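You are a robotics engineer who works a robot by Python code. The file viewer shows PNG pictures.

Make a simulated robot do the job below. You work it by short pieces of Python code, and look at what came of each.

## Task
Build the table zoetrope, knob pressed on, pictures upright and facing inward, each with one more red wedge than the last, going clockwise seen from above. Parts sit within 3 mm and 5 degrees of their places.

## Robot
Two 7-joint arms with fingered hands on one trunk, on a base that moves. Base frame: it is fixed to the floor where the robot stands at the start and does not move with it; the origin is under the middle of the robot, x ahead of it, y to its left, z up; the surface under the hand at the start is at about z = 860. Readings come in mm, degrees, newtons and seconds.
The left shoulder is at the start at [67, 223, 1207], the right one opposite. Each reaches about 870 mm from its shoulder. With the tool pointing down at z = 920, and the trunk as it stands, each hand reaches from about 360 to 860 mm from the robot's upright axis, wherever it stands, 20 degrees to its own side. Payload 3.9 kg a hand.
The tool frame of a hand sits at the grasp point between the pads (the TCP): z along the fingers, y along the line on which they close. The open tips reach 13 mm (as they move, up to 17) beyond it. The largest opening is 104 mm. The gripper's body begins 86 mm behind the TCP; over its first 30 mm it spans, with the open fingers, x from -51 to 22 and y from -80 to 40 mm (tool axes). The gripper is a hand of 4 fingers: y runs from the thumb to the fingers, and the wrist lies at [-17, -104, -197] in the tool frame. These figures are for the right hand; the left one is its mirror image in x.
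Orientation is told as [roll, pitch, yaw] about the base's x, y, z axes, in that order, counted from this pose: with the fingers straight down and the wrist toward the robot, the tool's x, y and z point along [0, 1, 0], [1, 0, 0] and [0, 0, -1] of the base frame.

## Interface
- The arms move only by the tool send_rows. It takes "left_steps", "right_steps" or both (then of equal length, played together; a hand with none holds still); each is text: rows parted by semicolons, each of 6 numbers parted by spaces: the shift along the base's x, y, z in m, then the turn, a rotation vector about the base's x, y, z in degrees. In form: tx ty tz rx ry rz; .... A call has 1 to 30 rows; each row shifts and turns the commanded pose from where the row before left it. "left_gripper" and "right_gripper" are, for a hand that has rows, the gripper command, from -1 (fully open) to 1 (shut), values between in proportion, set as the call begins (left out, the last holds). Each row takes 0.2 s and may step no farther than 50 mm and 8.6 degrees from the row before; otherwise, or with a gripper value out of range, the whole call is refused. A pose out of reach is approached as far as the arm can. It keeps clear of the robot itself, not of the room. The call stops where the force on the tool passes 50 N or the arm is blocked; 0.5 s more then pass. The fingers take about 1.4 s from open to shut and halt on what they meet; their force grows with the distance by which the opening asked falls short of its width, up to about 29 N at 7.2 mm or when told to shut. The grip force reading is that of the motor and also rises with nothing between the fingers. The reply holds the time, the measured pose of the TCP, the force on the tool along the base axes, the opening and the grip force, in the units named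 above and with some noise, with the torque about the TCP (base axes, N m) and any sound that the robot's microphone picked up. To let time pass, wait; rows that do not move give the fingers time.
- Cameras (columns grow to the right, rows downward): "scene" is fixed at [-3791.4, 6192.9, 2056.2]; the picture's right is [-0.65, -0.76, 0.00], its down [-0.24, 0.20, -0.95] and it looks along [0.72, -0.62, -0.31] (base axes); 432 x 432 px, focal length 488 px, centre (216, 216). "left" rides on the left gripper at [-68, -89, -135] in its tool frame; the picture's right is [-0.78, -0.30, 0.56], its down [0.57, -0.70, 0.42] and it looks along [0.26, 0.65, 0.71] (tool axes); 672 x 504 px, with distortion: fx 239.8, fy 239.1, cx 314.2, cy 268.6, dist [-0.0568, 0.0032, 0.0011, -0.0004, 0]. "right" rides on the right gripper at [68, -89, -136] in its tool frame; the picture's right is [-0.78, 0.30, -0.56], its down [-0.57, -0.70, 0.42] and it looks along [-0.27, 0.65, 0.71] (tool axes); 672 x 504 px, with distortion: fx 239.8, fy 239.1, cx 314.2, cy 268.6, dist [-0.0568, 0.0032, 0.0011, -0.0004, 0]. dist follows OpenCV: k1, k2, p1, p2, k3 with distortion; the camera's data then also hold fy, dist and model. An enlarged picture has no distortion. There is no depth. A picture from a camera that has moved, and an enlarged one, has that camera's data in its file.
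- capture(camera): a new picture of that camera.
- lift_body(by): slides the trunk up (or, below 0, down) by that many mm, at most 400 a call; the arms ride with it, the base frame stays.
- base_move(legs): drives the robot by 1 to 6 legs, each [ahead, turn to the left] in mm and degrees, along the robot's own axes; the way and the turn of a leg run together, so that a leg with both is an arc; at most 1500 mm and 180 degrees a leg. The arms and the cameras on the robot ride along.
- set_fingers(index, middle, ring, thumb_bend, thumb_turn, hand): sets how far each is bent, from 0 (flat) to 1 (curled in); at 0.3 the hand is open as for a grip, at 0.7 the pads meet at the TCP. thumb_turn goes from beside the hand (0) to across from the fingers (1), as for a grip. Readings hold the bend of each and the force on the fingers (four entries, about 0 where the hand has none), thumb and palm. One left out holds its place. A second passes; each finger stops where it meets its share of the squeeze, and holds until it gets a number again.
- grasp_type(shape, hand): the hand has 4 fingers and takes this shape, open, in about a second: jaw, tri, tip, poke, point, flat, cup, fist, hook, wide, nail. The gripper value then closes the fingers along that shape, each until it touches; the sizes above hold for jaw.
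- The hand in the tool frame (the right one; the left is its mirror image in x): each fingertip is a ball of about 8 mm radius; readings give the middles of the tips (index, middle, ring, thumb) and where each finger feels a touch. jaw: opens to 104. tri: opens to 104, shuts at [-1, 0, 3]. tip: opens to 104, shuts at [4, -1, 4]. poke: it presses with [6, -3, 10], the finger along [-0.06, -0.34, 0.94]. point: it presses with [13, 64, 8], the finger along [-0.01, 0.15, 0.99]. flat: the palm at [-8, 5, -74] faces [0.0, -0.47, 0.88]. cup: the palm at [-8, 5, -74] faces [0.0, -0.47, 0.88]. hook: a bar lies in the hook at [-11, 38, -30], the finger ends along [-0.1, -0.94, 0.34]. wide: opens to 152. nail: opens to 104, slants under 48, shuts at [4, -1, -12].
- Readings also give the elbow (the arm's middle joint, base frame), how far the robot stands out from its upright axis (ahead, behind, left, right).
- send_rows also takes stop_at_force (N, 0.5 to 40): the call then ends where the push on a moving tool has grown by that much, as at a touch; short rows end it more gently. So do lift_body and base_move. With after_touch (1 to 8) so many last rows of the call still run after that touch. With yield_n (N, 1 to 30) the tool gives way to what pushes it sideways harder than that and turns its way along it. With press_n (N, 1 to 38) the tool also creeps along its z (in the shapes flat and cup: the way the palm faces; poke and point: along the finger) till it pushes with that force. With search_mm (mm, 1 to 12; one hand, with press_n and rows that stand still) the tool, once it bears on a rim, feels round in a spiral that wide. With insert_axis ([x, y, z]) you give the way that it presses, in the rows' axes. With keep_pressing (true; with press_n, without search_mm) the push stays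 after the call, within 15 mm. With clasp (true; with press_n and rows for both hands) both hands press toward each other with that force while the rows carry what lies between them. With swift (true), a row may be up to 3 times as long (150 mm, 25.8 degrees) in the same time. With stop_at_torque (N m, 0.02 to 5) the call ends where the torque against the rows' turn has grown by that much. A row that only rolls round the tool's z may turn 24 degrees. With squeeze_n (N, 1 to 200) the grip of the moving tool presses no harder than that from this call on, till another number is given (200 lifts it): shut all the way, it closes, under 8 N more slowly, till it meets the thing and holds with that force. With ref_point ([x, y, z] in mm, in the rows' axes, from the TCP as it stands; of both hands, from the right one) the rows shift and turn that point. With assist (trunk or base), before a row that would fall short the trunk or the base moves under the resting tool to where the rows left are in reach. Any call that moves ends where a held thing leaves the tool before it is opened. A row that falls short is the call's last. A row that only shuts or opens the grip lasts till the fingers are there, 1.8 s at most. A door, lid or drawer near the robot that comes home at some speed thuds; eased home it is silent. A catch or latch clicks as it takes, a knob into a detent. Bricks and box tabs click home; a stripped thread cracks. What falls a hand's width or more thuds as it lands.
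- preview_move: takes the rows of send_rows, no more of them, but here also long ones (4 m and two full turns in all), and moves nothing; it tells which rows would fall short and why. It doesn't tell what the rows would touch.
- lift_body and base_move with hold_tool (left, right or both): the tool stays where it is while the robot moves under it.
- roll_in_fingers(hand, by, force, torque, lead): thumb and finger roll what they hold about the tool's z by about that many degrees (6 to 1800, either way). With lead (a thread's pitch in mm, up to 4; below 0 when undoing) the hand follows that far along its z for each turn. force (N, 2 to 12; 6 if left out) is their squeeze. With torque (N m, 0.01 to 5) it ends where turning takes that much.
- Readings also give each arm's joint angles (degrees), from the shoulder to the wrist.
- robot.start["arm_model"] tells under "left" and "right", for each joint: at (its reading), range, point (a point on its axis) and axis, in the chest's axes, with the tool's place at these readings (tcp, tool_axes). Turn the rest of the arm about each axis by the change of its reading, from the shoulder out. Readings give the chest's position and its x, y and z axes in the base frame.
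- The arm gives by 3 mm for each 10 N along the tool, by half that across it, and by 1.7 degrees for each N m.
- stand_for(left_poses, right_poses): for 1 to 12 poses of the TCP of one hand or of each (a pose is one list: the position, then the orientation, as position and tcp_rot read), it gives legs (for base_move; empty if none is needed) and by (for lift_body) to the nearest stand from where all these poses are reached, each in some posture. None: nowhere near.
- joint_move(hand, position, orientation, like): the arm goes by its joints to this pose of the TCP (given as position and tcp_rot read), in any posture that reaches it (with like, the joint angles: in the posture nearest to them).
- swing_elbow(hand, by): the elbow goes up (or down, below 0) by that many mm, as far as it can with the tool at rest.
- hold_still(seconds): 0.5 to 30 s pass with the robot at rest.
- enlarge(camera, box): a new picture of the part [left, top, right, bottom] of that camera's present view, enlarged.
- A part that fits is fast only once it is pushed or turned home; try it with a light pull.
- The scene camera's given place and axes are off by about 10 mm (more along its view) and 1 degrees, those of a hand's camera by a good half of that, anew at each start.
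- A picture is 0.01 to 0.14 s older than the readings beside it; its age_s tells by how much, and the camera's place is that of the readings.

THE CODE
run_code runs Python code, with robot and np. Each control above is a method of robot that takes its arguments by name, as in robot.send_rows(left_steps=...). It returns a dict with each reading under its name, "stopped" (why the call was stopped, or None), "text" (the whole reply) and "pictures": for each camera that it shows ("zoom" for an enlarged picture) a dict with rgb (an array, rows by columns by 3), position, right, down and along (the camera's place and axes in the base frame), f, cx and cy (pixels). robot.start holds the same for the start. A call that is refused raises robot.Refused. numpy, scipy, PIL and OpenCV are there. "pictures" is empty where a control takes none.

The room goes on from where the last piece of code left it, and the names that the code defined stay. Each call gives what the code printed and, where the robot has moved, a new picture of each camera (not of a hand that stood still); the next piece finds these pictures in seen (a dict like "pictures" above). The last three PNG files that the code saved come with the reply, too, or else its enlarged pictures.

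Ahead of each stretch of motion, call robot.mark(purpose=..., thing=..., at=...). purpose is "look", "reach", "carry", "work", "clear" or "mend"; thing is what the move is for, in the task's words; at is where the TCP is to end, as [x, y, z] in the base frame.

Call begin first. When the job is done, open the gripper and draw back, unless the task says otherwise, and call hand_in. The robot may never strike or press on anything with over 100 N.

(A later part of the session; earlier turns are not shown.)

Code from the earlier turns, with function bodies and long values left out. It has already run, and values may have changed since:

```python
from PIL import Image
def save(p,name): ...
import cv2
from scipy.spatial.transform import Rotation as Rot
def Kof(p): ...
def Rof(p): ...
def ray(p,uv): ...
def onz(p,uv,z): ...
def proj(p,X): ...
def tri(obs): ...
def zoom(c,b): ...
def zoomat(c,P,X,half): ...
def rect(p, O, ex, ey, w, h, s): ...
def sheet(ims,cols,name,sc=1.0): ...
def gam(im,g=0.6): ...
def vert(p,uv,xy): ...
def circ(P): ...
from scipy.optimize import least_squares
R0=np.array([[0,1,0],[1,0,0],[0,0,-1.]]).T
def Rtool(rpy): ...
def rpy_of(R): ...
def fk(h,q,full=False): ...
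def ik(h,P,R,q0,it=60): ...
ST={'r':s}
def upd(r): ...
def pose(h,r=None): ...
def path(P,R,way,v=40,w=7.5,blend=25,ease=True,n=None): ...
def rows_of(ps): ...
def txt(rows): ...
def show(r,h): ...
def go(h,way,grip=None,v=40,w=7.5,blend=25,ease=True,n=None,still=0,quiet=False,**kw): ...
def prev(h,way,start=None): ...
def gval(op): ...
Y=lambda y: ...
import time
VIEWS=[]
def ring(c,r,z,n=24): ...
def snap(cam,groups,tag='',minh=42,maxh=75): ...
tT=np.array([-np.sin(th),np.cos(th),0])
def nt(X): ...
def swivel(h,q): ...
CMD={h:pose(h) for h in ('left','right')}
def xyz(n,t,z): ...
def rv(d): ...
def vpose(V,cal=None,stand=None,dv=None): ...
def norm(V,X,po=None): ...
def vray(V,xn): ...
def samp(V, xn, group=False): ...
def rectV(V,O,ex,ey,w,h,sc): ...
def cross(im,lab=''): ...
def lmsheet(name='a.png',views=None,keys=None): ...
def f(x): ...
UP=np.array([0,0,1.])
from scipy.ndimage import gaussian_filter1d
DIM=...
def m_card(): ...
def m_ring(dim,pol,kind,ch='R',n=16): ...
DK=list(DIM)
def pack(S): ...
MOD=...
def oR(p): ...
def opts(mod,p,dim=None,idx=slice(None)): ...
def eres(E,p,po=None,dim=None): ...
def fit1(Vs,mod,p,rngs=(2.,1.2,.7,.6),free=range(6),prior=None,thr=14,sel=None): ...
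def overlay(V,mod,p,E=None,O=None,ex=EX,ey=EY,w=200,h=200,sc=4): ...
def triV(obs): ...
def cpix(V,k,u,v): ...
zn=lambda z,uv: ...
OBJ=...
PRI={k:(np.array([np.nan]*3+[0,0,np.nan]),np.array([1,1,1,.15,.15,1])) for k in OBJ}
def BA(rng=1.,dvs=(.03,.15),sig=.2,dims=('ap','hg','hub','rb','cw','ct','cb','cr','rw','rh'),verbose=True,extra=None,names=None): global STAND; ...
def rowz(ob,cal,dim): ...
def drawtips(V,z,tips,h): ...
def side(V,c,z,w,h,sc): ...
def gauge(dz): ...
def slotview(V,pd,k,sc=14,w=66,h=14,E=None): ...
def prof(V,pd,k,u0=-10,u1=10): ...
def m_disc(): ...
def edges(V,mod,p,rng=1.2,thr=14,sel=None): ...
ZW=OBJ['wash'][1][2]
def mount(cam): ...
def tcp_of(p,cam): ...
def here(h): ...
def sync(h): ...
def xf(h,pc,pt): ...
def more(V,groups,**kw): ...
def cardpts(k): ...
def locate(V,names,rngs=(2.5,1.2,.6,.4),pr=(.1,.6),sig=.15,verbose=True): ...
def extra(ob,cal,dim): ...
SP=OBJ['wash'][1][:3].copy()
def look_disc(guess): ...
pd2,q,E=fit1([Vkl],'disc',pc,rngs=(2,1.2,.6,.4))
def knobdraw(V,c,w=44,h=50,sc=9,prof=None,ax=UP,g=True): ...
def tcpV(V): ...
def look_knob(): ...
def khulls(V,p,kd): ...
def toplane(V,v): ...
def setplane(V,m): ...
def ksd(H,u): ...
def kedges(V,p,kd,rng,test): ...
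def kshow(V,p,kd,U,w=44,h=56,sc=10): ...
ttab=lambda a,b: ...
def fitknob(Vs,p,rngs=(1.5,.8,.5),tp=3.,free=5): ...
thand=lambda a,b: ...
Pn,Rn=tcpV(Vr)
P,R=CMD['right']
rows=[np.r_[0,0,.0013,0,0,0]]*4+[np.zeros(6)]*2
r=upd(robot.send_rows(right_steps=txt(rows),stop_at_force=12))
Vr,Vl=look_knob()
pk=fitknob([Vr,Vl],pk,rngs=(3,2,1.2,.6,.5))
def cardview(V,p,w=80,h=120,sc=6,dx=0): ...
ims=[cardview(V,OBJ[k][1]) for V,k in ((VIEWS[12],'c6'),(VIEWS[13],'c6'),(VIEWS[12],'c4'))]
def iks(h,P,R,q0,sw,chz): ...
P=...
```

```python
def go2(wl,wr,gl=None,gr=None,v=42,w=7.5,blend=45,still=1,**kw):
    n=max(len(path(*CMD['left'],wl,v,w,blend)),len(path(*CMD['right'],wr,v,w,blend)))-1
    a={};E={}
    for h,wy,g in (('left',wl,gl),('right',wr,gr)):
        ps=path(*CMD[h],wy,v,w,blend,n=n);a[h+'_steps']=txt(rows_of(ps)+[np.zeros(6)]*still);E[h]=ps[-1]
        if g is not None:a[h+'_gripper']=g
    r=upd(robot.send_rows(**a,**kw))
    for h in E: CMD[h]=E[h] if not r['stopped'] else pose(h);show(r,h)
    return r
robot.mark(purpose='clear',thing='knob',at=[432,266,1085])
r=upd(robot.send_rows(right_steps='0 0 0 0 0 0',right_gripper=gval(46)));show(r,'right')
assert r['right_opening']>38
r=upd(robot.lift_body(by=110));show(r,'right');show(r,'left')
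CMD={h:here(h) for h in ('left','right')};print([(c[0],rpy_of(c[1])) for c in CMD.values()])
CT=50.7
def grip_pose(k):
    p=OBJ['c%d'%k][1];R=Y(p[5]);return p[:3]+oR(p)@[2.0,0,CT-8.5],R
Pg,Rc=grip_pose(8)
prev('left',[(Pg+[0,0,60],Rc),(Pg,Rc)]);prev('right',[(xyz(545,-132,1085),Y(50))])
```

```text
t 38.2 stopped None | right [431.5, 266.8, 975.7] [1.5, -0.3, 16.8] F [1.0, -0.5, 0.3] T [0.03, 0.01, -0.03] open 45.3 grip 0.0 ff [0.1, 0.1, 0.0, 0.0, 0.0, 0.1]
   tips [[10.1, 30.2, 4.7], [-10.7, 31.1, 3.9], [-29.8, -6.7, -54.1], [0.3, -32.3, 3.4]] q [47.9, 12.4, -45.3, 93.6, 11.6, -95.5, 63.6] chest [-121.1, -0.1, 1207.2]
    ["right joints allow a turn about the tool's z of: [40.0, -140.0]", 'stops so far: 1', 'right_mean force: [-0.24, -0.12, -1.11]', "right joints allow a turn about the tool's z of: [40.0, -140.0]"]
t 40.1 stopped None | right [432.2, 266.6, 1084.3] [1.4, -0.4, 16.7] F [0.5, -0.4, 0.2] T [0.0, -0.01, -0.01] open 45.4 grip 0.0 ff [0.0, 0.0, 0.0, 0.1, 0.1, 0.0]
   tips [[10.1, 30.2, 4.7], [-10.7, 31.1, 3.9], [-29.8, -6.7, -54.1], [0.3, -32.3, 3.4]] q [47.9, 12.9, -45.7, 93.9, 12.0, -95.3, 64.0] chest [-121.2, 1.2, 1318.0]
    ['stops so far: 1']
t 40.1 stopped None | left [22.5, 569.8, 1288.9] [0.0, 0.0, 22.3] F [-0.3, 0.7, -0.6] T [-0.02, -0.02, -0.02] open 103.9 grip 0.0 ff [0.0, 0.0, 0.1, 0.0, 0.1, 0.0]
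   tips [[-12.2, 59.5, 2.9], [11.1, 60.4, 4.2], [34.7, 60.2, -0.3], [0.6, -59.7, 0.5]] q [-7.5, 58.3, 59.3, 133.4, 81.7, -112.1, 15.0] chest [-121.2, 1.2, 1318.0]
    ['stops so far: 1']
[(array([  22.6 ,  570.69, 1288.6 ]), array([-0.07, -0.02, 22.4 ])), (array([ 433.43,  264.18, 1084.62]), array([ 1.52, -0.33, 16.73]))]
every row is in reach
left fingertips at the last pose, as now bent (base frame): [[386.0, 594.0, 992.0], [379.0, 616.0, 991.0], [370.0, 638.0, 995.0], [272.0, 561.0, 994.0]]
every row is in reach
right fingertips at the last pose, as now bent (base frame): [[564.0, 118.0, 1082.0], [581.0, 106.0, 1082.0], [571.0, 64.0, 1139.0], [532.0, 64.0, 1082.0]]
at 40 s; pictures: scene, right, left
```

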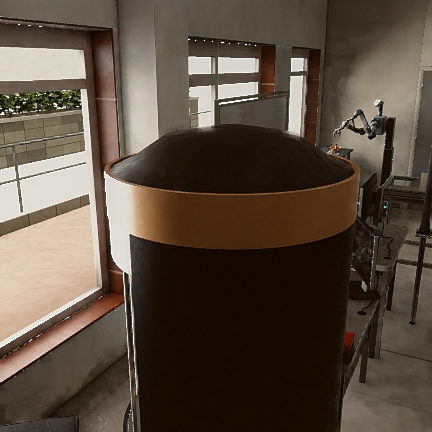

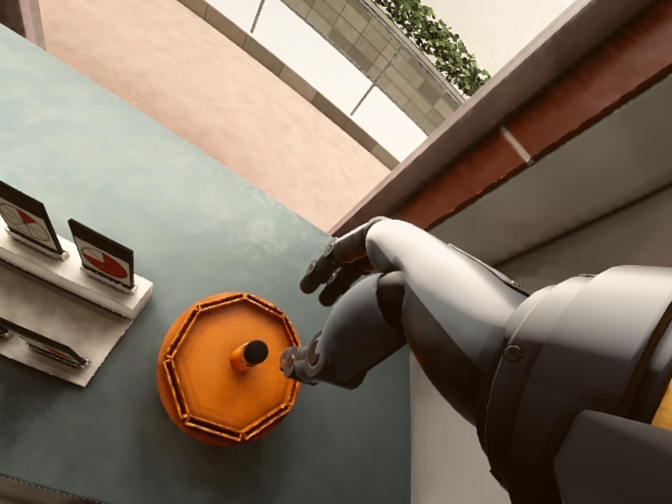

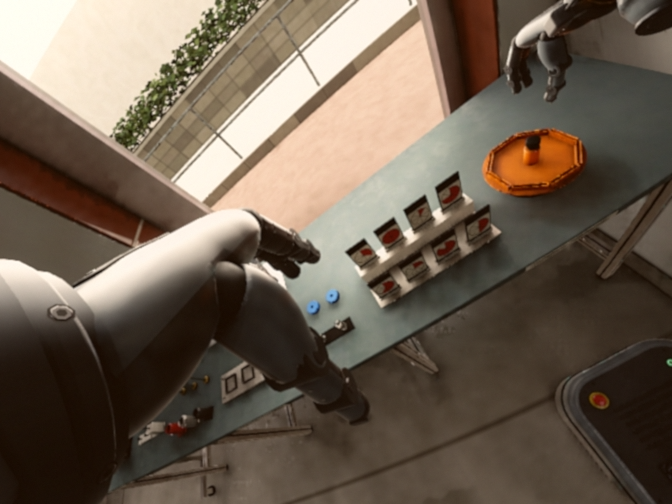

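```python
robot.mark(purpose='reach',thing='picture card with 8 red wedges',at=[float(x) for x in Pg.round()])
r=upd(robot.grasp_type(shape='tri',hand='left'))
r=go2([(Pg+[-25,-3,95],Rc),(Pg+[0,0,35],Rc)],[(xyz(545,-128,1085),Y(48))],gl=gval(30))
print(nt(r['right_elbow']),nt(r['left_elbow']))
gDr=np.r_[ring(SP,85,927),ring(SP,10,965)]
VA=snap('left',[cardpts(k) for k in (8,1,3,6,7,2)],'over8',maxh=55);VB=snap('right',[gDr],'park',maxh=55)
locate(VA,['c8','c1','c3','c6']);print(tcpV(VA)[0],CMD['left'][0])
OBJ['dsc']=('disc',pd2,[]);locate(VB,['dsc']);del OBJ['dsc']
a=zoom('left',[270,235,360,305]);b=zoom('left',[290,320,380,390]);VA0=dict(VA);VA0['dv']=np.zeros(6)
def drawtips(V,z,tips,h):
    P,R=tcpV(V);im=z['rgb'].copy();o,Rc=vpose(V)
    for tp in tips:
        c=P+R@np.array(tp);v=(c-o)/np.linalg.norm(c-o);a=np.cross(v,UP);a/=np.linalg.norm(a);b=np.cross(v,a)
        X=np.array([c+8*(a*np.cos(t)+b*np.sin(t)) for t in np.linspace(0,6.28,30)]+[c])
        for u in norm(V,X)*z['f']+[z['cx']-.5,z['cy']-.5]: cv2.circle(im,(int(u[0]),int(u[1])),1,(0,255,255),-1)
    return im
sheet([gam(drawtips(VA,z,r['left_fingertips'],'left')) for z in (a,b)],2,'a.png')
```

```text
t 43.9 stopped None | left [325.8, 583.5, 1030.8] [0.1, 0.2, 21.9] F [-1.7, 0.3, 0.2] T [0.02, 0.02, 0.01] open 29.8 grip 0.1 ff [0.1, 0.1, 0.0, 0.0, 0.1, 0.0]
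   tips [[-9.2, 22.8, 4.0], [11.2, 23.3, 4.1], [29.4, -7.6, -53.9], [-0.2, -24.1, 3.3]] q [22.4, 57.8, -21.5, 98.7, 45.5, -63.6, 27.9] chest [-119.8, 0.1, 1318.5]
    ["left joints allow a turn about the tool's z of: [100.0, -150.0]", "right joints allow a turn about the tool's z of: [90.0, -100.0]", 'stops so far: 1', "left joints allow a turn about the tool's z of: [100.0, -150.0]"]
t 43.9 stopped None | right [551.4, 93.4, 1086.9] [0.2, -0.1, 47.9] F [0.0, -0.1, -1.0] T [0.02, -0.05, -0.04] open 45.4 grip 0.1 ff [0.0, 0.0, 0.1, 0.0, 0.0, 0.0]
   tips [[10.1, 30.2, 4.7], [-10.7, 31.1, 3.9], [-29.8, -6.7, -54.1], [0.3, -32.3, 3.4]] q [37.7, 38.6, -25.4, 99.4, 45.3, -76.5, 13.8] chest [-119.8, 0.1, 1318.5]
    ["left joints allow a turn about the tool's z of: [100.0, -150.0]", "right joints allow a turn about the tool's z of: [90.0, -100.0]", 'stops so far: 1', "right joints allow a turn about the tool's z of: [90.0, -100.0]"]
[ 157.43 -322.6  1158.  ] [  78.7  500.7 1183.9]
view 27 left over8 6 zooms [1402, 1345, 1377, 969, 1201, 1245] [ 269.3  486.8 1166. ]
view 28 right park 4 zooms [1097, 1140, 1285, 1317] [ 440.5   71.1 1221.1]
locate 27 [ 0.03 -0.14  0.01 -0.03 -0.37  0.5 ] [('c8', 65, 0.04), ('c1', 84, 0.06), ('c3', 45, 0.02), ('c6', 84, 0.04)]
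[ 327.32  582.97 1031.56] [ 326.92  584.71 1029.14]
locate 28 [-0.09  0.01  0.02  0.72  0.7   0.88] [('dsc', 358, 0.03)]
at 44 s; pictures: scene, right, left, a.png
```

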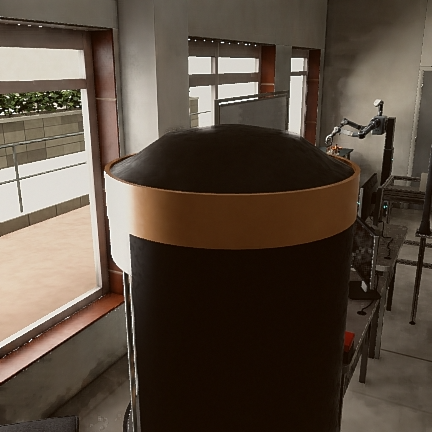

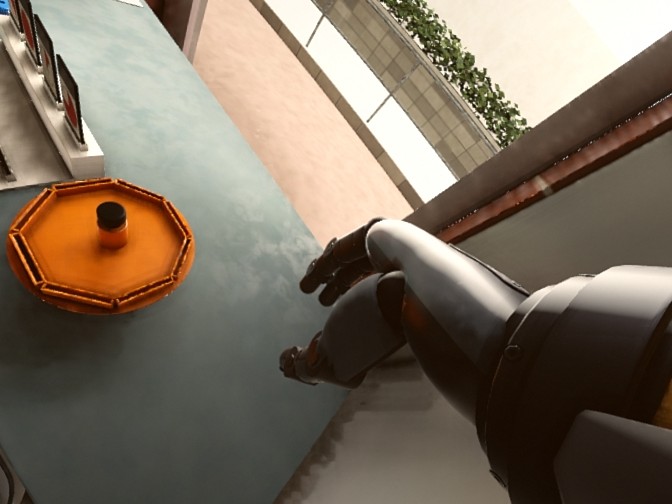

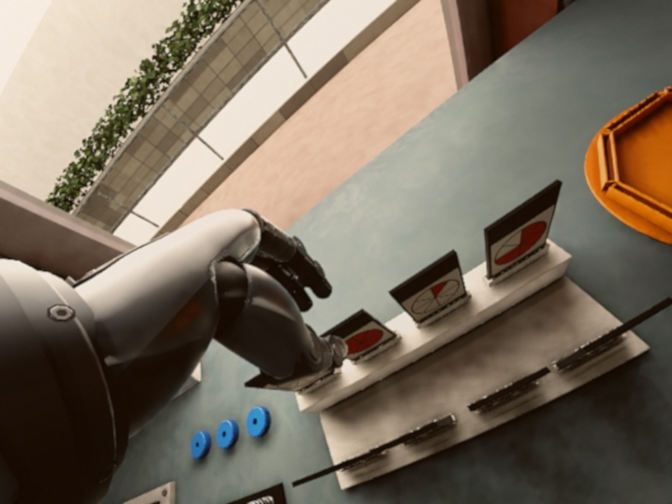

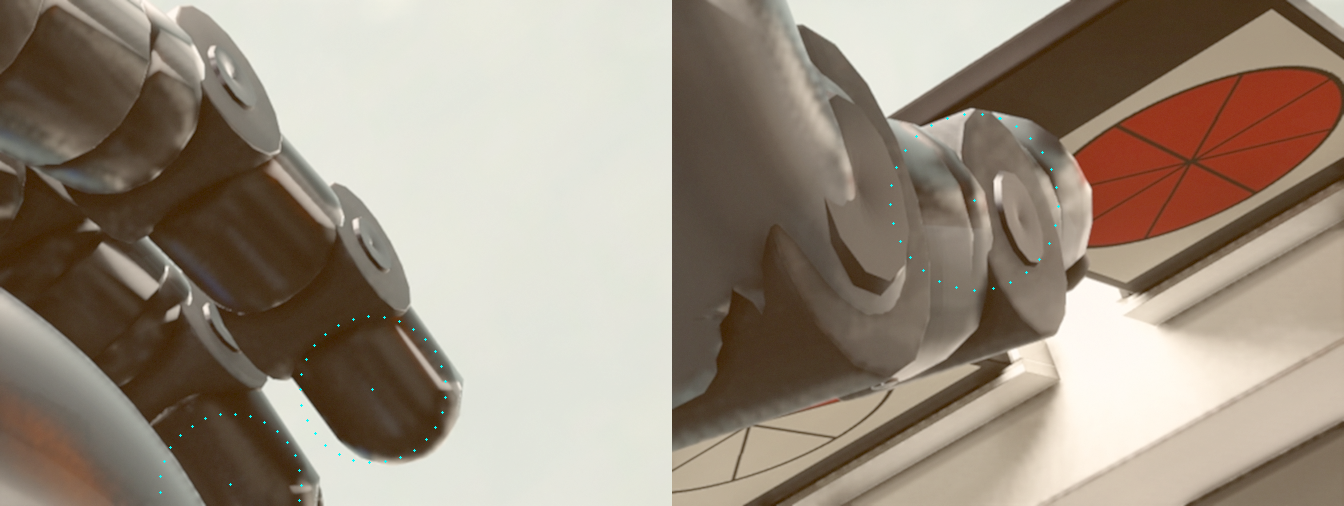

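```python
robot.mark(purpose='clear',thing='right elbow away from the wall',at=[float(x) for x in ST['r']['right_position']])
r=upd(robot.swing_elbow(hand='right',by=-35));print(nt(r['right_elbow']),r['right_position'],r['stopped'])
robot.mark(purpose='reach',thing='picture card with 8 red wedges',at=[float(x) for x in Pg.round()])
OFF=tcpV(VA)[0]-2.3*tT-CMD['left'][0];print(OFF)
r=go('left',[(Pg-OFF,Rc)],v=16,still=1)
VA2=snap('left',[cardpts(k) for k in (8,1,6)],'at8',maxh=55);locate(VA2,['c8','c1','c6'])
P,R=tcpV(VA2);print('card grip point in tool',R.T@(Pg-P))
r=upd(robot.send_rows(left_steps='0 0 0 0 0 0',left_gripper=1,squeeze_n=14));show(r,'left')
VA3=snap('left',[cardpts(k) for k in (8,1,6)],'grip8',maxh=55);locate(VA3,['c1','c6'])
p,q,E=fit1([VA3],'card',OBJ['c8'][1],rngs=(3,2,1.2,.6,.4));print(p,q,OBJ['c8'][1])
sheet([gam(VA2['z'][0]['rgb']),gam(VA3['z'][0]['rgb']),overlay(VA3,'card',p,E[0],ex=-oR(p)[:,1],ey=-oR(p)[:,2],w=100,h=110,sc=4.5)],3,'a.png')
```

```text
[ 159.7  -282.63 1128.3 ] [551.3, 93.1, 1086.5] None
[ 1.28 -3.86  2.42]
t 46.2 stopped None | left [325.6, 584.7, 992.9] [0.1, 0.2, 21.9] F [-0.1, -0.5, -0.6] T [-0.01, 0.0, 0.01] open 29.8 grip 0.1 ff [0.0, 0.0, 0.0, 0.0, 0.0, 0.0]
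   tips [[-9.2, 22.8, 4.0], [11.2, 23.3, 4.1], [29.4, -7.6, -53.9], [-0.2, -24.1, 3.3]] q [21.0, 55.6, -23.3, 95.3, 43.1, -59.4, 27.0] chest [-121.0, 0.1, 1317.1]
    ["left joints allow a turn about the tool's z of: [90.0, -140.0]", 'stops so far: 1', "left joints allow a turn about the tool's z of: [90.0, -140.0]"]
   rows 5 cmd [325.64 588.57 991.72] [ 0.   0.  22.1]
view 29 left at8 4 zooms [1383, 1132, 1165, 1207] [ 268.7  490.2 1127.7]
locate 29 [-0.02 -0.    0.03  0.24  0.13  0.54] [('c8', 62, 0.05), ('c1', 84, 0.07), ('c6', 84, 0.04)]
card grip point in tool [-1.81 -0.71 -1.02]
t 48.3 stopped None | left [325.8, 584.7, 993.3] [0.1, 0.2, 21.9] F [0.9, 1.3, 0.3] T [0.01, -0.02, 0.0] open 0.3 grip 14.2 ff [5.7, 7.4, 0.0, 0.0, 12.7, 0.0]
   tips [[-6.9, 7.1, 3.9], [10.2, 6.5, 3.8], [30.1, -6.0, -60.2], [-0.5, -9.2, 3.5]] q [21.0, 55.6, -23.3, 95.4, 43.1, -59.3, 27.0] chest [-120.9, 0.0, 1317.1]
    ["left joints allow a turn about the tool's z of: [90.0, -140.0]", 'stops so far: 1', 'left_mean force: [0.0, -0.11, 0.09]', 'left_touch: [[-6.7, 1.2, 4.0], [11.0, 0.8, 4.0], -, [0.0, -3.6, 1.8]]', "left joints allow a turn about the tool's z of: [90.0, -140.0]"]
view 30 left grip8 4 zooms [1381, 1132, 1165, 1207] [ 268.7  490.1 1127.9]
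locate 30 [-0.03 -0.01  0.07  0.2   0.15  0.66] [('c1', 84, 0.03), ('c6', 84, 0.03)]
[324.06 583.66 951.88  -0.27  -1.71  22.54] [(65, 0.013)] [325.11 584.   951.94   0.04  -0.08  22.1 ]
at 48 s; pictures: scene, left
```

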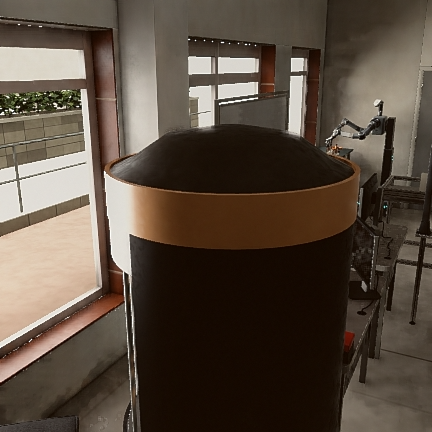

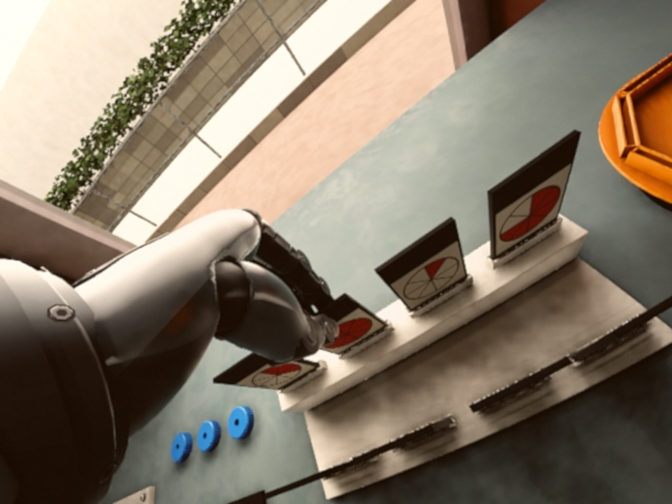

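View /workdir/runs/start0/a.png

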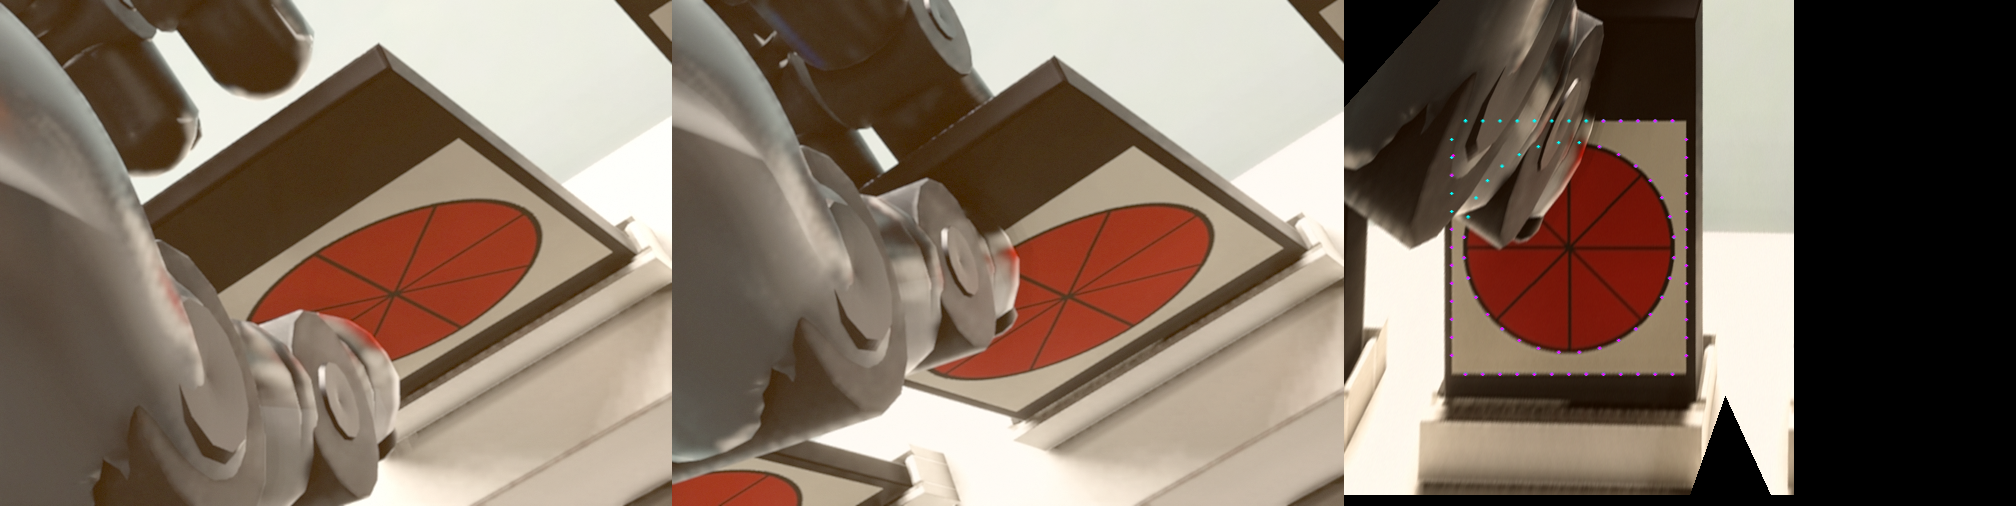

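```python
CB=45.   # picture centre to the card's lower edge, refined below
def slot_target(pdisc,psi,gap):
    e=np.array([np.cos(np.radians(psi)),np.sin(np.radians(psi)),0])
    return np.r_[pdisc[:3]+e*(DIM['ap']-2.0)+UP*(gap+CB),0,0,psi]
def carry(p,tgt,zbot,blend=42):
    P,R=CMD['left'];Pt,Rt=xf('left',p,tgt)
    H=P[2]+zbot-(p[2]-CB);up=oR(p)[:,2]
    way=[(P+up*22,R),(np.r_[(P+up*22)[:2],H],R)]
    if H-Pt[2]>5: way+=[(np.r_[Pt[:2],H],Rt),(Pt,Rt)]
    else: way+=[(Pt,Rt)]
    return go('left',way,v=40,w=8,blend=blend,still=2)
psi=pd2[5]-90
tgt=slot_target(pd2,psi,14)
robot.mark(purpose='carry',thing='picture card with 8 red wedges',at=[float(x) for x in (xf('left',p,slot_target(pd2,psi,-12))[0]).round()])
pin=(R.T@(p[:3]-tcpV(VA3)[0]),tcpV(VA3)[1].T@oR(p))
r=carry(p,tgt,1018)
def cpts(p): return np.array([p[:3]+oR(p)@[0,a,b] for a in(-30,30) for b in(-48,30)])
def pose_of(O,R):
    yaw=np.degrees(np.arctan2(R[1,0],R[0,0]));t=Rot.from_matrix(rv([0,0,-yaw])@R).as_rotvec()*57.296
    return np.r_[O,t[0],t[1],yaw]
VL=snap('left',[cpts(tgt),gDr],'hover8',maxh=55);VR=snap('right',[cpts(tgt),gDr],'hover8',maxh=55)
P,R=tcpV(VL);g=pose_of(P+R@pin[0],R@pin[1]);print(g,tgt)
sheet([overlay(V,'card',g,ex=-oR(g)[:,1],ey=-oR(g)[:,2],w=110,h=150,sc=4.5) for V in (VL,)]+[overlay(VL,'disc',pd2,sc=3.4)],2,'b.png')
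```

```text
t 52.5 stopped None | left [466.4, 187.3, 1026.1] [0.2, 1.5, -68.4] F [-0.3, 0.6, -0.7] T [-0.05, -0.03, 0.03] open 0.3 grip 14.6 ff [6.6, 6.4, 0.0, 0.0, 12.9, 0.1]
   tips [[-6.9, 7.1, 3.9], [10.2, 6.5, 3.8], [30.1, -3.8, -64.5], [-0.5, -9.2, 3.5]] q [58.7, 20.3, -44.7, 72.5, 78.4, -74.4, -42.6] chest [-120.8, 0.3, 1317.1]
    ["left joints allow a turn about the tool's z of: [30.0, -120.0]", 'stops so far: 1', 'left_mean force: [0.02, 0.12, -0.42]', 'left_touch: [[-8.1, 2.1, 4.6], [10.7, 1.6, 4.4], -, [0.3, -2.6, 2.8]]', "left joints allow a turn about the tool's z of: [30.0, -120.0]"]
   rows 19 cmd [ 465.61  187.92 1025.4 ] [  0.25   1.71 -68.62]
view 31 left hover8 5 zooms [1261, 1095, 997, 988, 898] [ 370.   242.  1161.8]
view 32 right hover8 5 zooms [1301, 1097, 1140, 1285, 1317] [ 440.2   71.5 1220.5]
[461.5  191.05 982.83  -0.18  -0.09 -67.76] [460.46 190.74 985.66   0.     0.   -68.18]
at 53 s; pictures: scene, left, b.png
```

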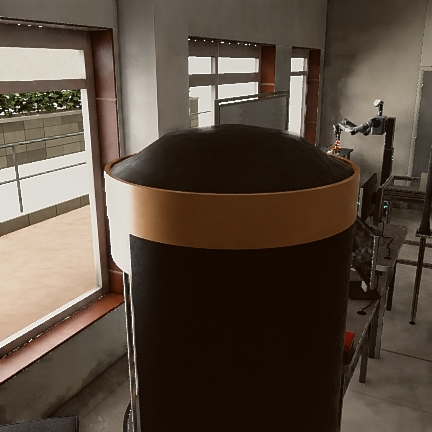

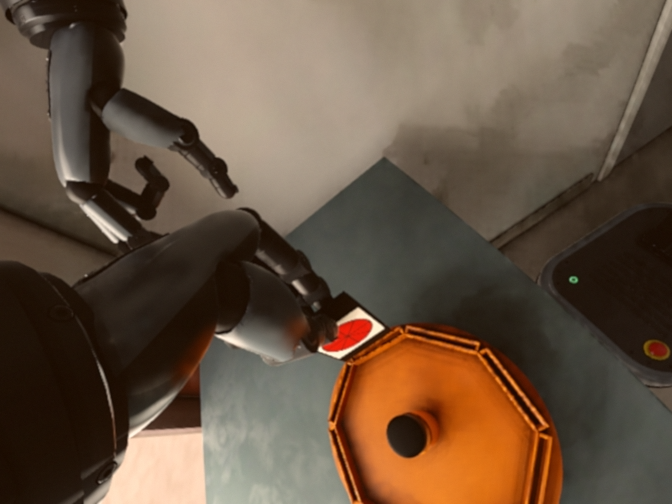

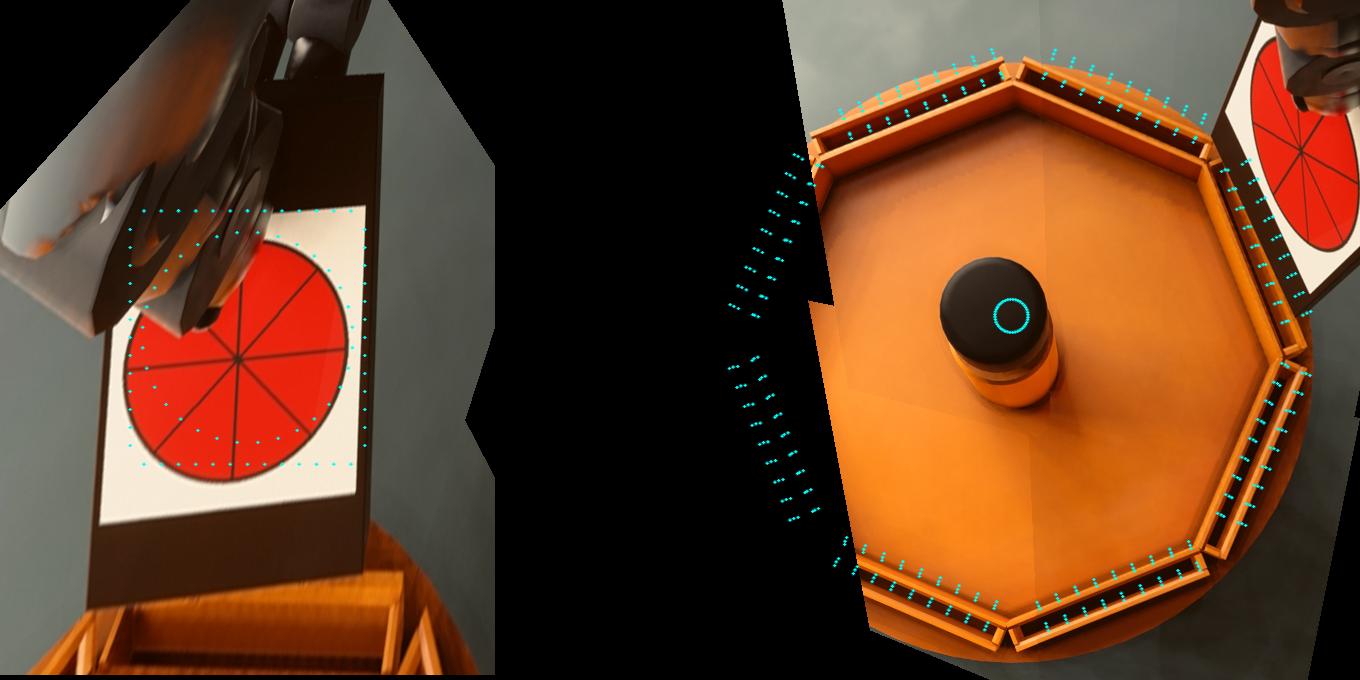

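```python
def score(V,mod,plist,kinds,d=.7,po=None):
    M=MOD[mod];k=np.isin(M['kind'],kinds);X=[];N=[]
    for p in plist: X.append(opts(mod,p)[k]);N.append(M['n'][k]@oR(p).T)
    X=np.array(X);N=np.array(N)
    a,ga=samp(V,norm(V,X+N*d));b,gb=samp(V,norm(V,X-N*d))
    df=(a-b)[:,np.arange(k.sum()),M['ch'][k]]*M['pol'][k]*(ga&gb)
    return np.clip(df,-40,60).sum(1)
def find_card(V,g):
    G=g[:3]+oR(g)@[2,0,38.7];best=g
    for L,Yw,sh,d in ((np.arange(-8,8.1,.5),np.arange(-5,5.1,1),(-1,0,1),1.3),):
        pl=[]
        for a in L:
            for b in Yw:
                for c in sh:
                    for ro in (-1.5,0,1.5):
                        q=g.copy();q[3]+=ro;q[4]+=a;q[5]+=b;q[:3]=G+oR(g)[:,0]*c-oR(q)@[2,0,38.7];pl.append(q)
        sc=score(V,'card',pl,['cream'],d);best=pl[int(sc.argmax())]
    return fit1([V],'card',best,rngs=(2,1.2,.6,.4))
def find_disc(V,g,R=6):
    pl=[g+[a,b,0,0,0,0] for a in np.arange(-R,R+.1,.5) for b in np.arange(-R,R+.1,.5)]
    sc=score(V,'disc',pl,['slot','slo'],.6);return pl[int(sc.argmax())]
SEL_NB=MOD['disc']['kind']!='bore'
MOD['disc']=pack([x for x in m_disc() if x[6]!='bore'])
pc,q,E=find_card(VL,g);print(pc,q)
gd=find_disc(VL,pd2);pdl,q,Ed=fit1([VL],'disc',gd,rngs=(1,.6,.4));print(gd,pdl,q)
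sheet([overlay(VL,'card',pc,E[0],ex=-oR(pc)[:,1],ey=-oR(pc)[:,2],w=110,h=150,sc=4.5),overlay(VL,'disc',pdl,Ed[0],sc=3.4)],2,'b.png')
im=cardview(VL,pc);col=gaussian_filter1d(im[:,300:380].astype(float).mean((1,2)),1,order=1)
print([(round(60-(i+.5)/6,1),int(col[i])) for i in range(1,719) if abs(col[i])>2.5 and abs(col[i])>=max(abs(col[i-1]),abs(col[i+1])) and (i<200 or i>520)])
Image.fromarray(gam(VR['z'][0]['rgb'])).save('a.png')
```

```text
[461.1  193.2  983.16   0.73   2.92 -64.85] [(67, 0.027)]
[428.22 265.27 926.66  -0.02   0.02  21.82] [428.33 264.34 925.9    0.25   0.07  21.79] [(219, 0.045)]
[(55.2, -6), (28.2, 42), (-28.2, -29), (-43.4, 14), (-57.1, -2), (-59.2, 4)]
at 53 s; pictures: b.png, a.png
```

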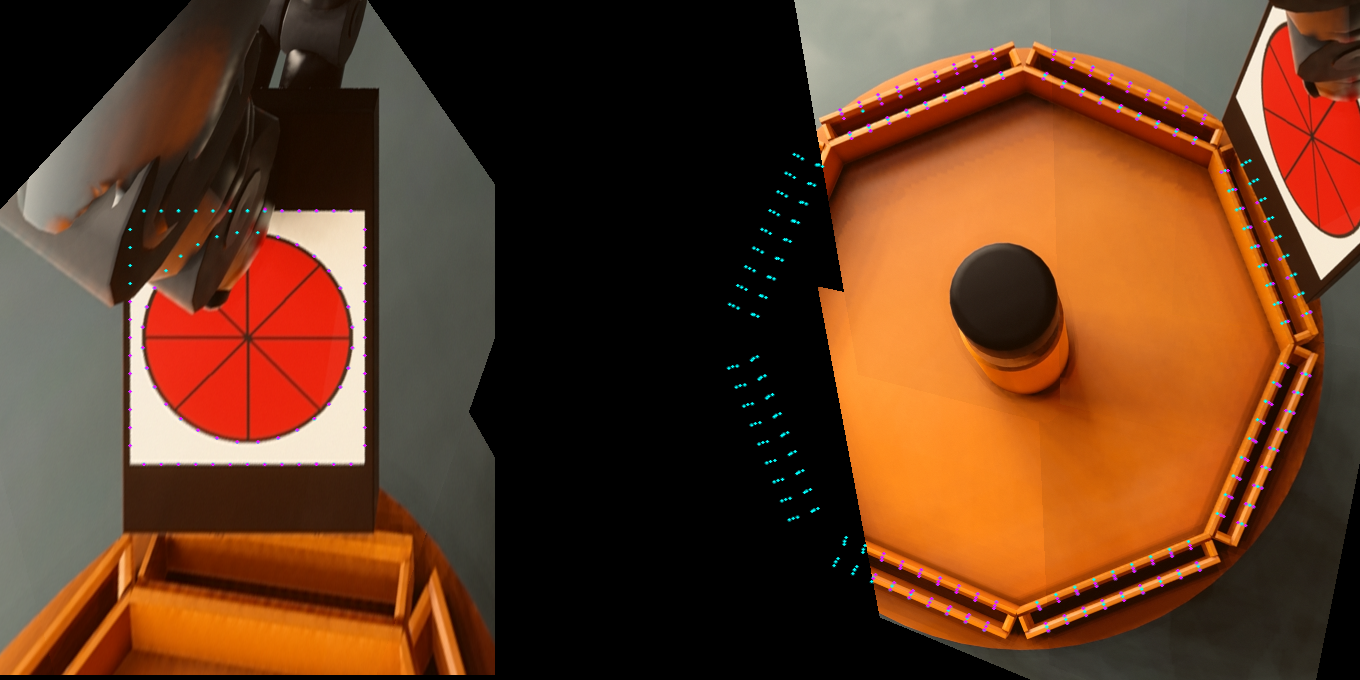

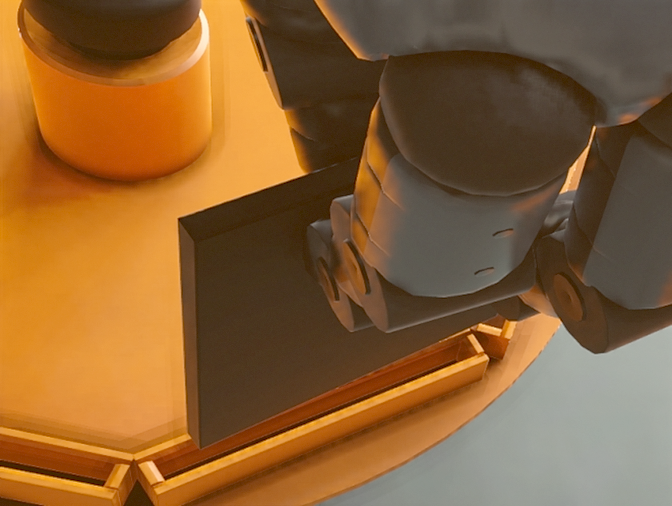

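```python
CB=43.4
OBJ['dsc']=('disc',pd2.copy(),[VB['id'],VL['id'],VR['id']]);PRI['dsc']=(np.array([np.nan]*3+[0,0,np.nan]),np.array([1,1,1,.3,.3,1]))
VL['dv']=np.r_[0,0,0,pd2[:3]-pdl[:3]];locate(VL,['dsc'],rngs=(1,.6,.4),pr=(.3,5));locate(VR,['dsc'])
for k,ids in (('c8',[27,29]),('c1',[27,29,30]),('c6',[27,29,30]),('c3',[27])):OBJ[k][2].extend(ids)
def extra(ob,cal,dim):
    return rowz(ob,cal,dim)+[(ob['wash'][2]-ZW)/.05]+list((ob['dsc'][:3]-ob['wash'][:3]-[0,0,15.9])/.2)
DM=('ap','cw','ct','cb','cr','rw','rh')
t0=time.time()
Es=BA(.5,dvs=(.08,.5),dims=DM,extra=extra);print(time.time()-t0)
MNT={c:mount(c) for c in ('left','right')};print(MNT)
SP=OBJ['wash'][1][:3].copy();pd2=OBJ['dsc'][1].copy()
sheet([gam(drawtips(VA,z,VA['r']['left_fingertips'],'left')) for z in (a,b)],2,'a.png') if isinstance(a,dict) else None
```

```text
locate 31 [-0.21 -0.12  0.03  3.39 -2.22  0.74] [('dsc', 219, 0.05)]
locate 32 [0.05 0.01 0.01 0.9  0.56 0.77] [('dsc', 200, 0.04)]
cal [-0.27  0.    0.16 -8.6  -2.26 -0.78 -0.03 -0.26 -0.13  7.18 -5.16 -9.22 -0.27  0.25  0.  ] 
 sd [0.06 0.06 0.06 0.5  0.46 0.41 0.06 0.06 0.06 0.45 0.47 0.35 0.33 0.36 0.04]
{'ap': 78.01, 'hg': 2.3, 'hub': 25.99, 'rb': 4.34, 'rd': 91.0, 'zd': -10.0, 'cw': 26.09, 'ct': 28.17, 'cb': 28.2, 'cr': 23.45, 'rw': 8.97, 'rs': 4.0, 'rh': 1.88}
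disc [652.22  84.21 876.86  -0.    -0.04  20.  ] sd [0.54 0.62 0.26] [(0, 369, 0.04), (1, 253, 0.13), (2, 355, 0.04), (3, 170, 0.05), (5, 207, 0.05), (6, 328, 0.05), (7, 273, 0.04)]
wash [432.29 262.83 910.87   0.    -0.     0.  ] sd [0.43 0.45 0.05] [(1, 16, 0.04), (2, 15, 0.04), (3, 21, 0.04), (4, 9, 0.2), (5, 18, 0.04), (8, 21, 0.03)]
scrA [449.54 220.21 875.     0.     0.    -0.  ] sd [0.44 0.46 0.16] [(0, 16, 0.05), (1, 16, 0.07), (2, 16, 0.03), (3, 16, 0.06), (4, 16, 0.1), (5, 16, 0.05), (8, 16, 0.03)]
scrB [415.04 305.46 875.03   0.     0.     0.  ] sd [0.45 0.45 0.18] [(1, 16, 0.09), (3, 16, 0.05), (4, 16, 0.14), (5, 16, 0.05), (10, 16, 0.06), (8, 16, 0.05)]
c6 [385.82 438.13 952.14   0.06  -0.1   22.04] sd [0.5  0.46 0.21] [(4, 84, 0.12), (3, 84, 0.03), (1, 84, 0.03), (9, 84, 0.05), (10, 84, 0.02), (27, 84, 0.02), (29, 84, 0.02), (30, 84, 0.02)]
c1 [355.82 512.34 952.12   0.04  -0.1   22.06] sd [0.55 0.48 0.24] [(4, 84, 0.11), (3, 83, 0.05), (1, 84, 0.03), (9, 84, 0.04), (10, 84, 0.05), (27, 84, 0.04), (29, 84, 0.05), (30, 84, 0.02)]
c8 [325.78 586.49 952.25   0.08  -0.1   22.  ] sd [0.6  0.51 0.27] [(4, 84, 0.1), (3, 84, 0.06), (9, 84, 0.03), (10, 81, 0.04), (27, 66, 0.02), (29, 62, 0.03)]
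c3 [295.76 660.68 952.34   0.05  -0.08  22.05] sd [0.67 0.54 0.31] [(4, 84, 0.08), (3, 83, 0.08), (1, 84, 0.03), (10, 84, 0.03), (27, 46, 0.02)]
c4 [306.68 406.4  912.48   0.08  -0.03  21.91] sd [0.55 0.44 0.42] [(4, 84, 0.08), (10, 84, 0.04)]
c7 [276.77 480.47 912.49   0.13  -0.09  22.15] sd [0.57 0.46 0.41] [(4, 84, 0.08), (10, 84, 0.04)]
c2 [246.72 554.49 912.53   0.06   0.08  22.03] sd [0.61 0.49 0.42] [(4, 84, 0.06)]
c5 [216.75 628.65 912.55   0.08  -0.01  22.13] sd [0.66 0.54 0.41] [(4, 84, 0.08), (10, 84, 0.03)]
dsc [432.12 262.89 926.65   0.09  -0.09  21.64] sd [0.45 0.47 0.19] [(28, 363, 0.03), (31, 222, 0.05), (32, 203, 0.04)]
0 [-0.04  0.01 -0.04 -0.61 -0.03  0.03]
1 [ 0.02  0.03 -0.02  0.08  0.33 -0.05]
2 [-0.02 -0.01  0.04  0.26 -0.05 -0.21]
3 [ 0.02  0.04 -0.07  0.39  0.48  0.57]
4 [-0.05  0.05 -0.07 -0.36  0.14 -0.77]
5 [ 0.03  0.03  0.04  0.7  -0.14 -0.65]
6 [-0.06  0.03  0.11 -0.5  -0.28  0.31]
7 [ 0.02  0.05 -0.03 -0.99  0.2   0.34]
8 [-0.03 -0.03  0.04  0.17  0.02 -0.26]
9 [-0.   -0.02 -0.05 -0.15  0.73 -0.63]
10 [ 0.    0.03  0.06 -0.47 -0.37  0.43]
27 [ 0.   -0.1  -0.01  0.   -0.49  0.15]
28 [-0.01 -0.02 -0.01  0.12  0.03  0.29]
29 [-0.03  0.01  0.02  0.21 -0.07  0.14]
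30 [-0.03  0.01  0.05  0.18 -0.05  0.24]
31 [-0.05 -0.08 -0.04  0.62 -0.52 -0.02]
32 [ 0.08 -0.02 -0.01  0.35  0.07  0.47]
22.947553634643555
{'left': (array([ -67.21,  -89.53, -134.44]), array([[-0.78, -0.3 ,  0.56],
       [ 0.57, -0.7 ,  0.42],
       [ 0.27,  0.65,  0.71]])), 'right': (array([  68.05,  -89.67, -135.24]), array([[-0.78,  0.3 , -0.56],
       [-0.57, -0.7 ,  0.42],
       [-0.27,  0.65,  0.71]]))}
at 53 s; pictures: a.png
```

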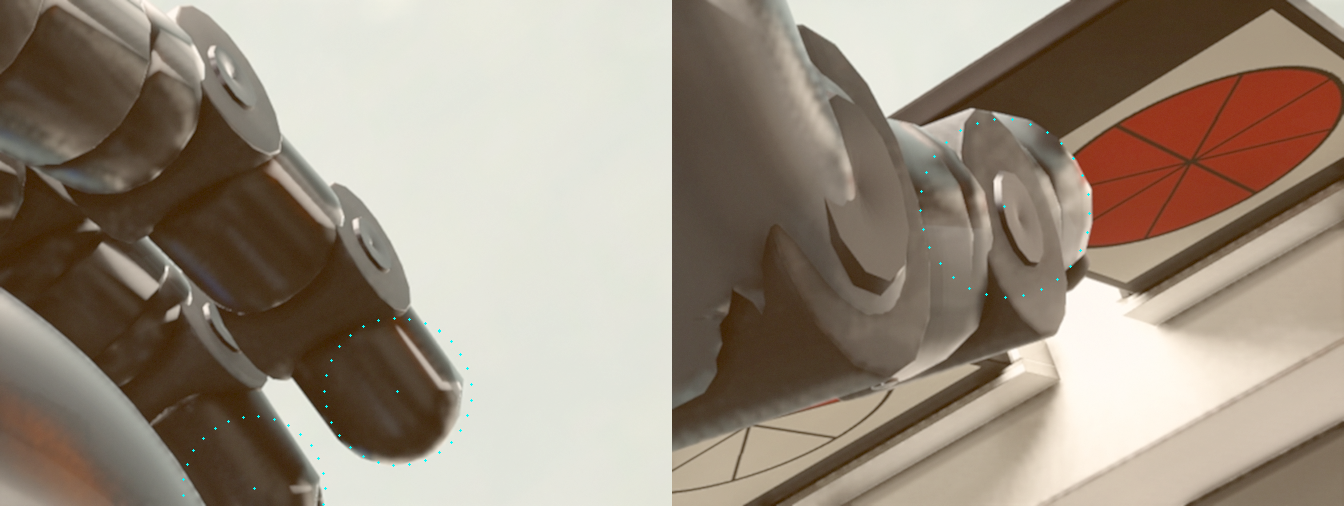

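```python
FILLED=set()
SLOTK=np.array([int(round(np.degrees(np.arctan2(b[1],b[0]))/45))%8 for b in MOD['disc']['B'][:,DK.index('ap')]])
def dsel(): return ~(np.isin(SLOTK,list(FILLED))&(MOD['disc']['kind']!='slo'))
def slot_frame(pdisc,k):
    Rd=oR(pdisc)@rv([0,0,45*k]);return pdisc[:3]+Rd[:,0]*DIM['ap'],Rd
def rel(pc,pdisc,k):
    O,Rd=slot_frame(pdisc,k);Rc=oR(pc)
    B=Rd.T@(pc[:3]+Rc@[2,0,-CB]-O);ang=Rot.from_matrix(Rd.T@Rc).as_rotvec()*57.296
    return B,ang
def target(pdisc,k,gap,rad=0,tan=0,level=False):
    O,Rd=slot_frame(pdisc,k)
    return pose_of(O+Rd@[rad-2,tan,gap+CB],Rd)
def outline(V,pc,O,w=120,h=130,sc=4.5,pdisc=None):
    o,R=vpose(V);d=(O-o)/np.linalg.norm(O-o);ex=np.cross(d,UP);ex/=np.linalg.norm(ex);ey=np.cross(d,ex)
    im=gam(rectV(V,O,ex,ey,w,h,sc),.7)
    def px(X):
        v=X-o;X=o+v*(((O-o)@d)/(v@d))[:,None];return ((np.c_[(X-O)@ex+w/2,(X-O)@ey+h/2]*sc-.5)*16).astype(int)
    C=np.array([[x,y,z] for x in(0,4) for y in(-27.65,27.65) for z in(-CB,CT)])
    for i in range(8):
        for j in range(i):
            if (C[i]!=C[j]).sum()==1:
                for u in px(np.array([C[i]+(C[j]-C[i])*t for t in np.linspace(0,1,max(2,int(np.linalg.norm(C[i]-C[j])/4)))])@oR(pc).T+pc[:3]): cv2.circle(im,tuple(u),14,(0,255,255),-1,cv2.LINE_AA,4)
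    if pdisc is not None:
        for u in px(opts('disc',pdisc)): cv2.circle(im,tuple(u),10,(255,0,255),-1,cv2.LINE_AA,4)
    return im
def measure(k,pin,search=True,pic=True):
    P,R=here('left');g=pose_of(P+R@pin[0],R@pin[1])
    V=snap('left',[cpts(g),ring(DSC,83,927,40)],'m',maxh=58)
    gd=find_disc(V,DSC,2.5)
    pdv,qd,Ed=fit1([V],'disc',gd,rngs=(1.2,.6,.4),sel=dsel(),prior=[3,3,1,.5,.5,3])
    pc,qc,E=find_card(V,g) if search else fit1([V],'card',g,rngs=(2,1.2,.6,.4))
    if not search and (qc[0][0]<50 or qc[0][1]>.09): pc,qc,E=find_card(V,g)
    B,ang=rel(pc,pdv,k);P,R=tcpV(V)
    pin=(R.T@(pc[:3]-P),R.T@oR(pc))
    print('disc',pdv,qd,'card',qc,'\n  lower edge [radial, along, height]',B,' [roll, lean, yaw]',ang,' in hand',pin[0],Rot.from_matrix(R0@pin[1]).as_rotvec()*57.3)
    if pic:
        O=slot_frame(pdv,k)[0]+UP*(20+max(B[2],0)*.5)
        Vr=snap('right',[cpts(pc),ring(DSC,83,927)],'m',maxh=62)
        pdr,qr,_=fit1([Vr],'disc',find_disc(Vr,pdv,2.5),rngs=(1.2,.6,.4),sel=dsel(),prior=[3,3,1,.5,.5,3])
        Q=oR(pdr)@oR(pdv).T;pcr=pose_of(Q@(pc[:3]-pdv[:3])+pdr[:3],Q@oR(pc));print('  right view disc',pdr,qr)
        sheet([outline(V,pc,O,pdisc=pdv),outline(Vr,pcr,O,pdisc=pdr)],2,'a.png')
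    return dict(V=V,pc=pc,pd=pdv,B=B,ang=ang,pin=pin,qc=qc[0],qd=qd[0])
DSC=pd2.copy();K=6   # slot index: heading = disc yaw + 45 K
pc,q,E=fit1([VL],'card',pc+np.r_[vpose(VL)[0]*0,0,0,0]+np.r_[pd2[:3]-pdl[:3],0,0,0],rngs=(2,1.2,.6,.4));print(pc,q,rel(pc,pd2,K))
P,R=tcpV(VL);pin=(R.T@(pc[:3]-P),R.T@oR(pc))
r=go('left',[xf('left',pc,target(pd2,K,3))],n=3,still=2)
M=measure(K,pin,search=False)
```

```text
[464.64 191.72 984.08   0.83   2.76 -64.99] [(67, 0.035)] (array([-0.  ,  4.63, 14.11]), array([0.66, 2.7 , 3.37]))
t 53.6 stopped None | left [462.4, 189.3, 1013.2] [-0.3, -0.8, -72.1] F [0.0, 0.2, -0.6] T [0.01, 0.0, 0.05] open 0.3 grip 13.7 ff [6.7, 6.2, 0.0, 0.1, 12.9, 0.0]
   tips [[-6.9, 7.1, 3.9], [10.2, 6.5, 3.8], [30.1, -3.8, -64.5], [-0.5, -9.2, 3.5]] q [57.5, 20.1, -43.5, 70.8, 81.4, -74.8, -48.9] chest [-120.7, -0.1, 1317.1]
    ["left joints allow a turn about the tool's z of: [30.0, -140.0]", 'stops so far: 1', 'left_mean force: [-0.26, 0.3, 0.15]', 'left_touch: [[-7.9, 1.4, 4.3], [10.7, 0.2, 4.1], -, [-0.3, -3.2, 2.5]]', "left joints allow a turn about the tool's z of: [30.0, -140.0]"]
   rows 5 cmd [ 460.63  190.3  1014.39] [ -0.32  -1.   -71.99]
view 33 left m 5 zooms [1267, 1106, 1016, 1006, 912] [ 369.1  255.  1148.7]
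disc [431.81 263.1  927.48   0.03   0.15  21.74] [(200, 0.041)] card [(66, 0.031)] 
  lower edge [radial, along, height] [0.61 0.33 3.  ]  [roll, lean, yaw] [ 0.31  0.38 -0.34]  in hand [ 1.33 -3.89 41.34] [0.48 1.27 3.53]
view 34 right m 5 zooms [1313, 1097, 1138, 1284, 1316] [ 440.2   71.  1220.5]
  right view disc [431.57 262.25 926.13  -0.09  -0.15  21.63] [(187, 0.035)]
at 54 s; pictures: scene, left, a.png
```

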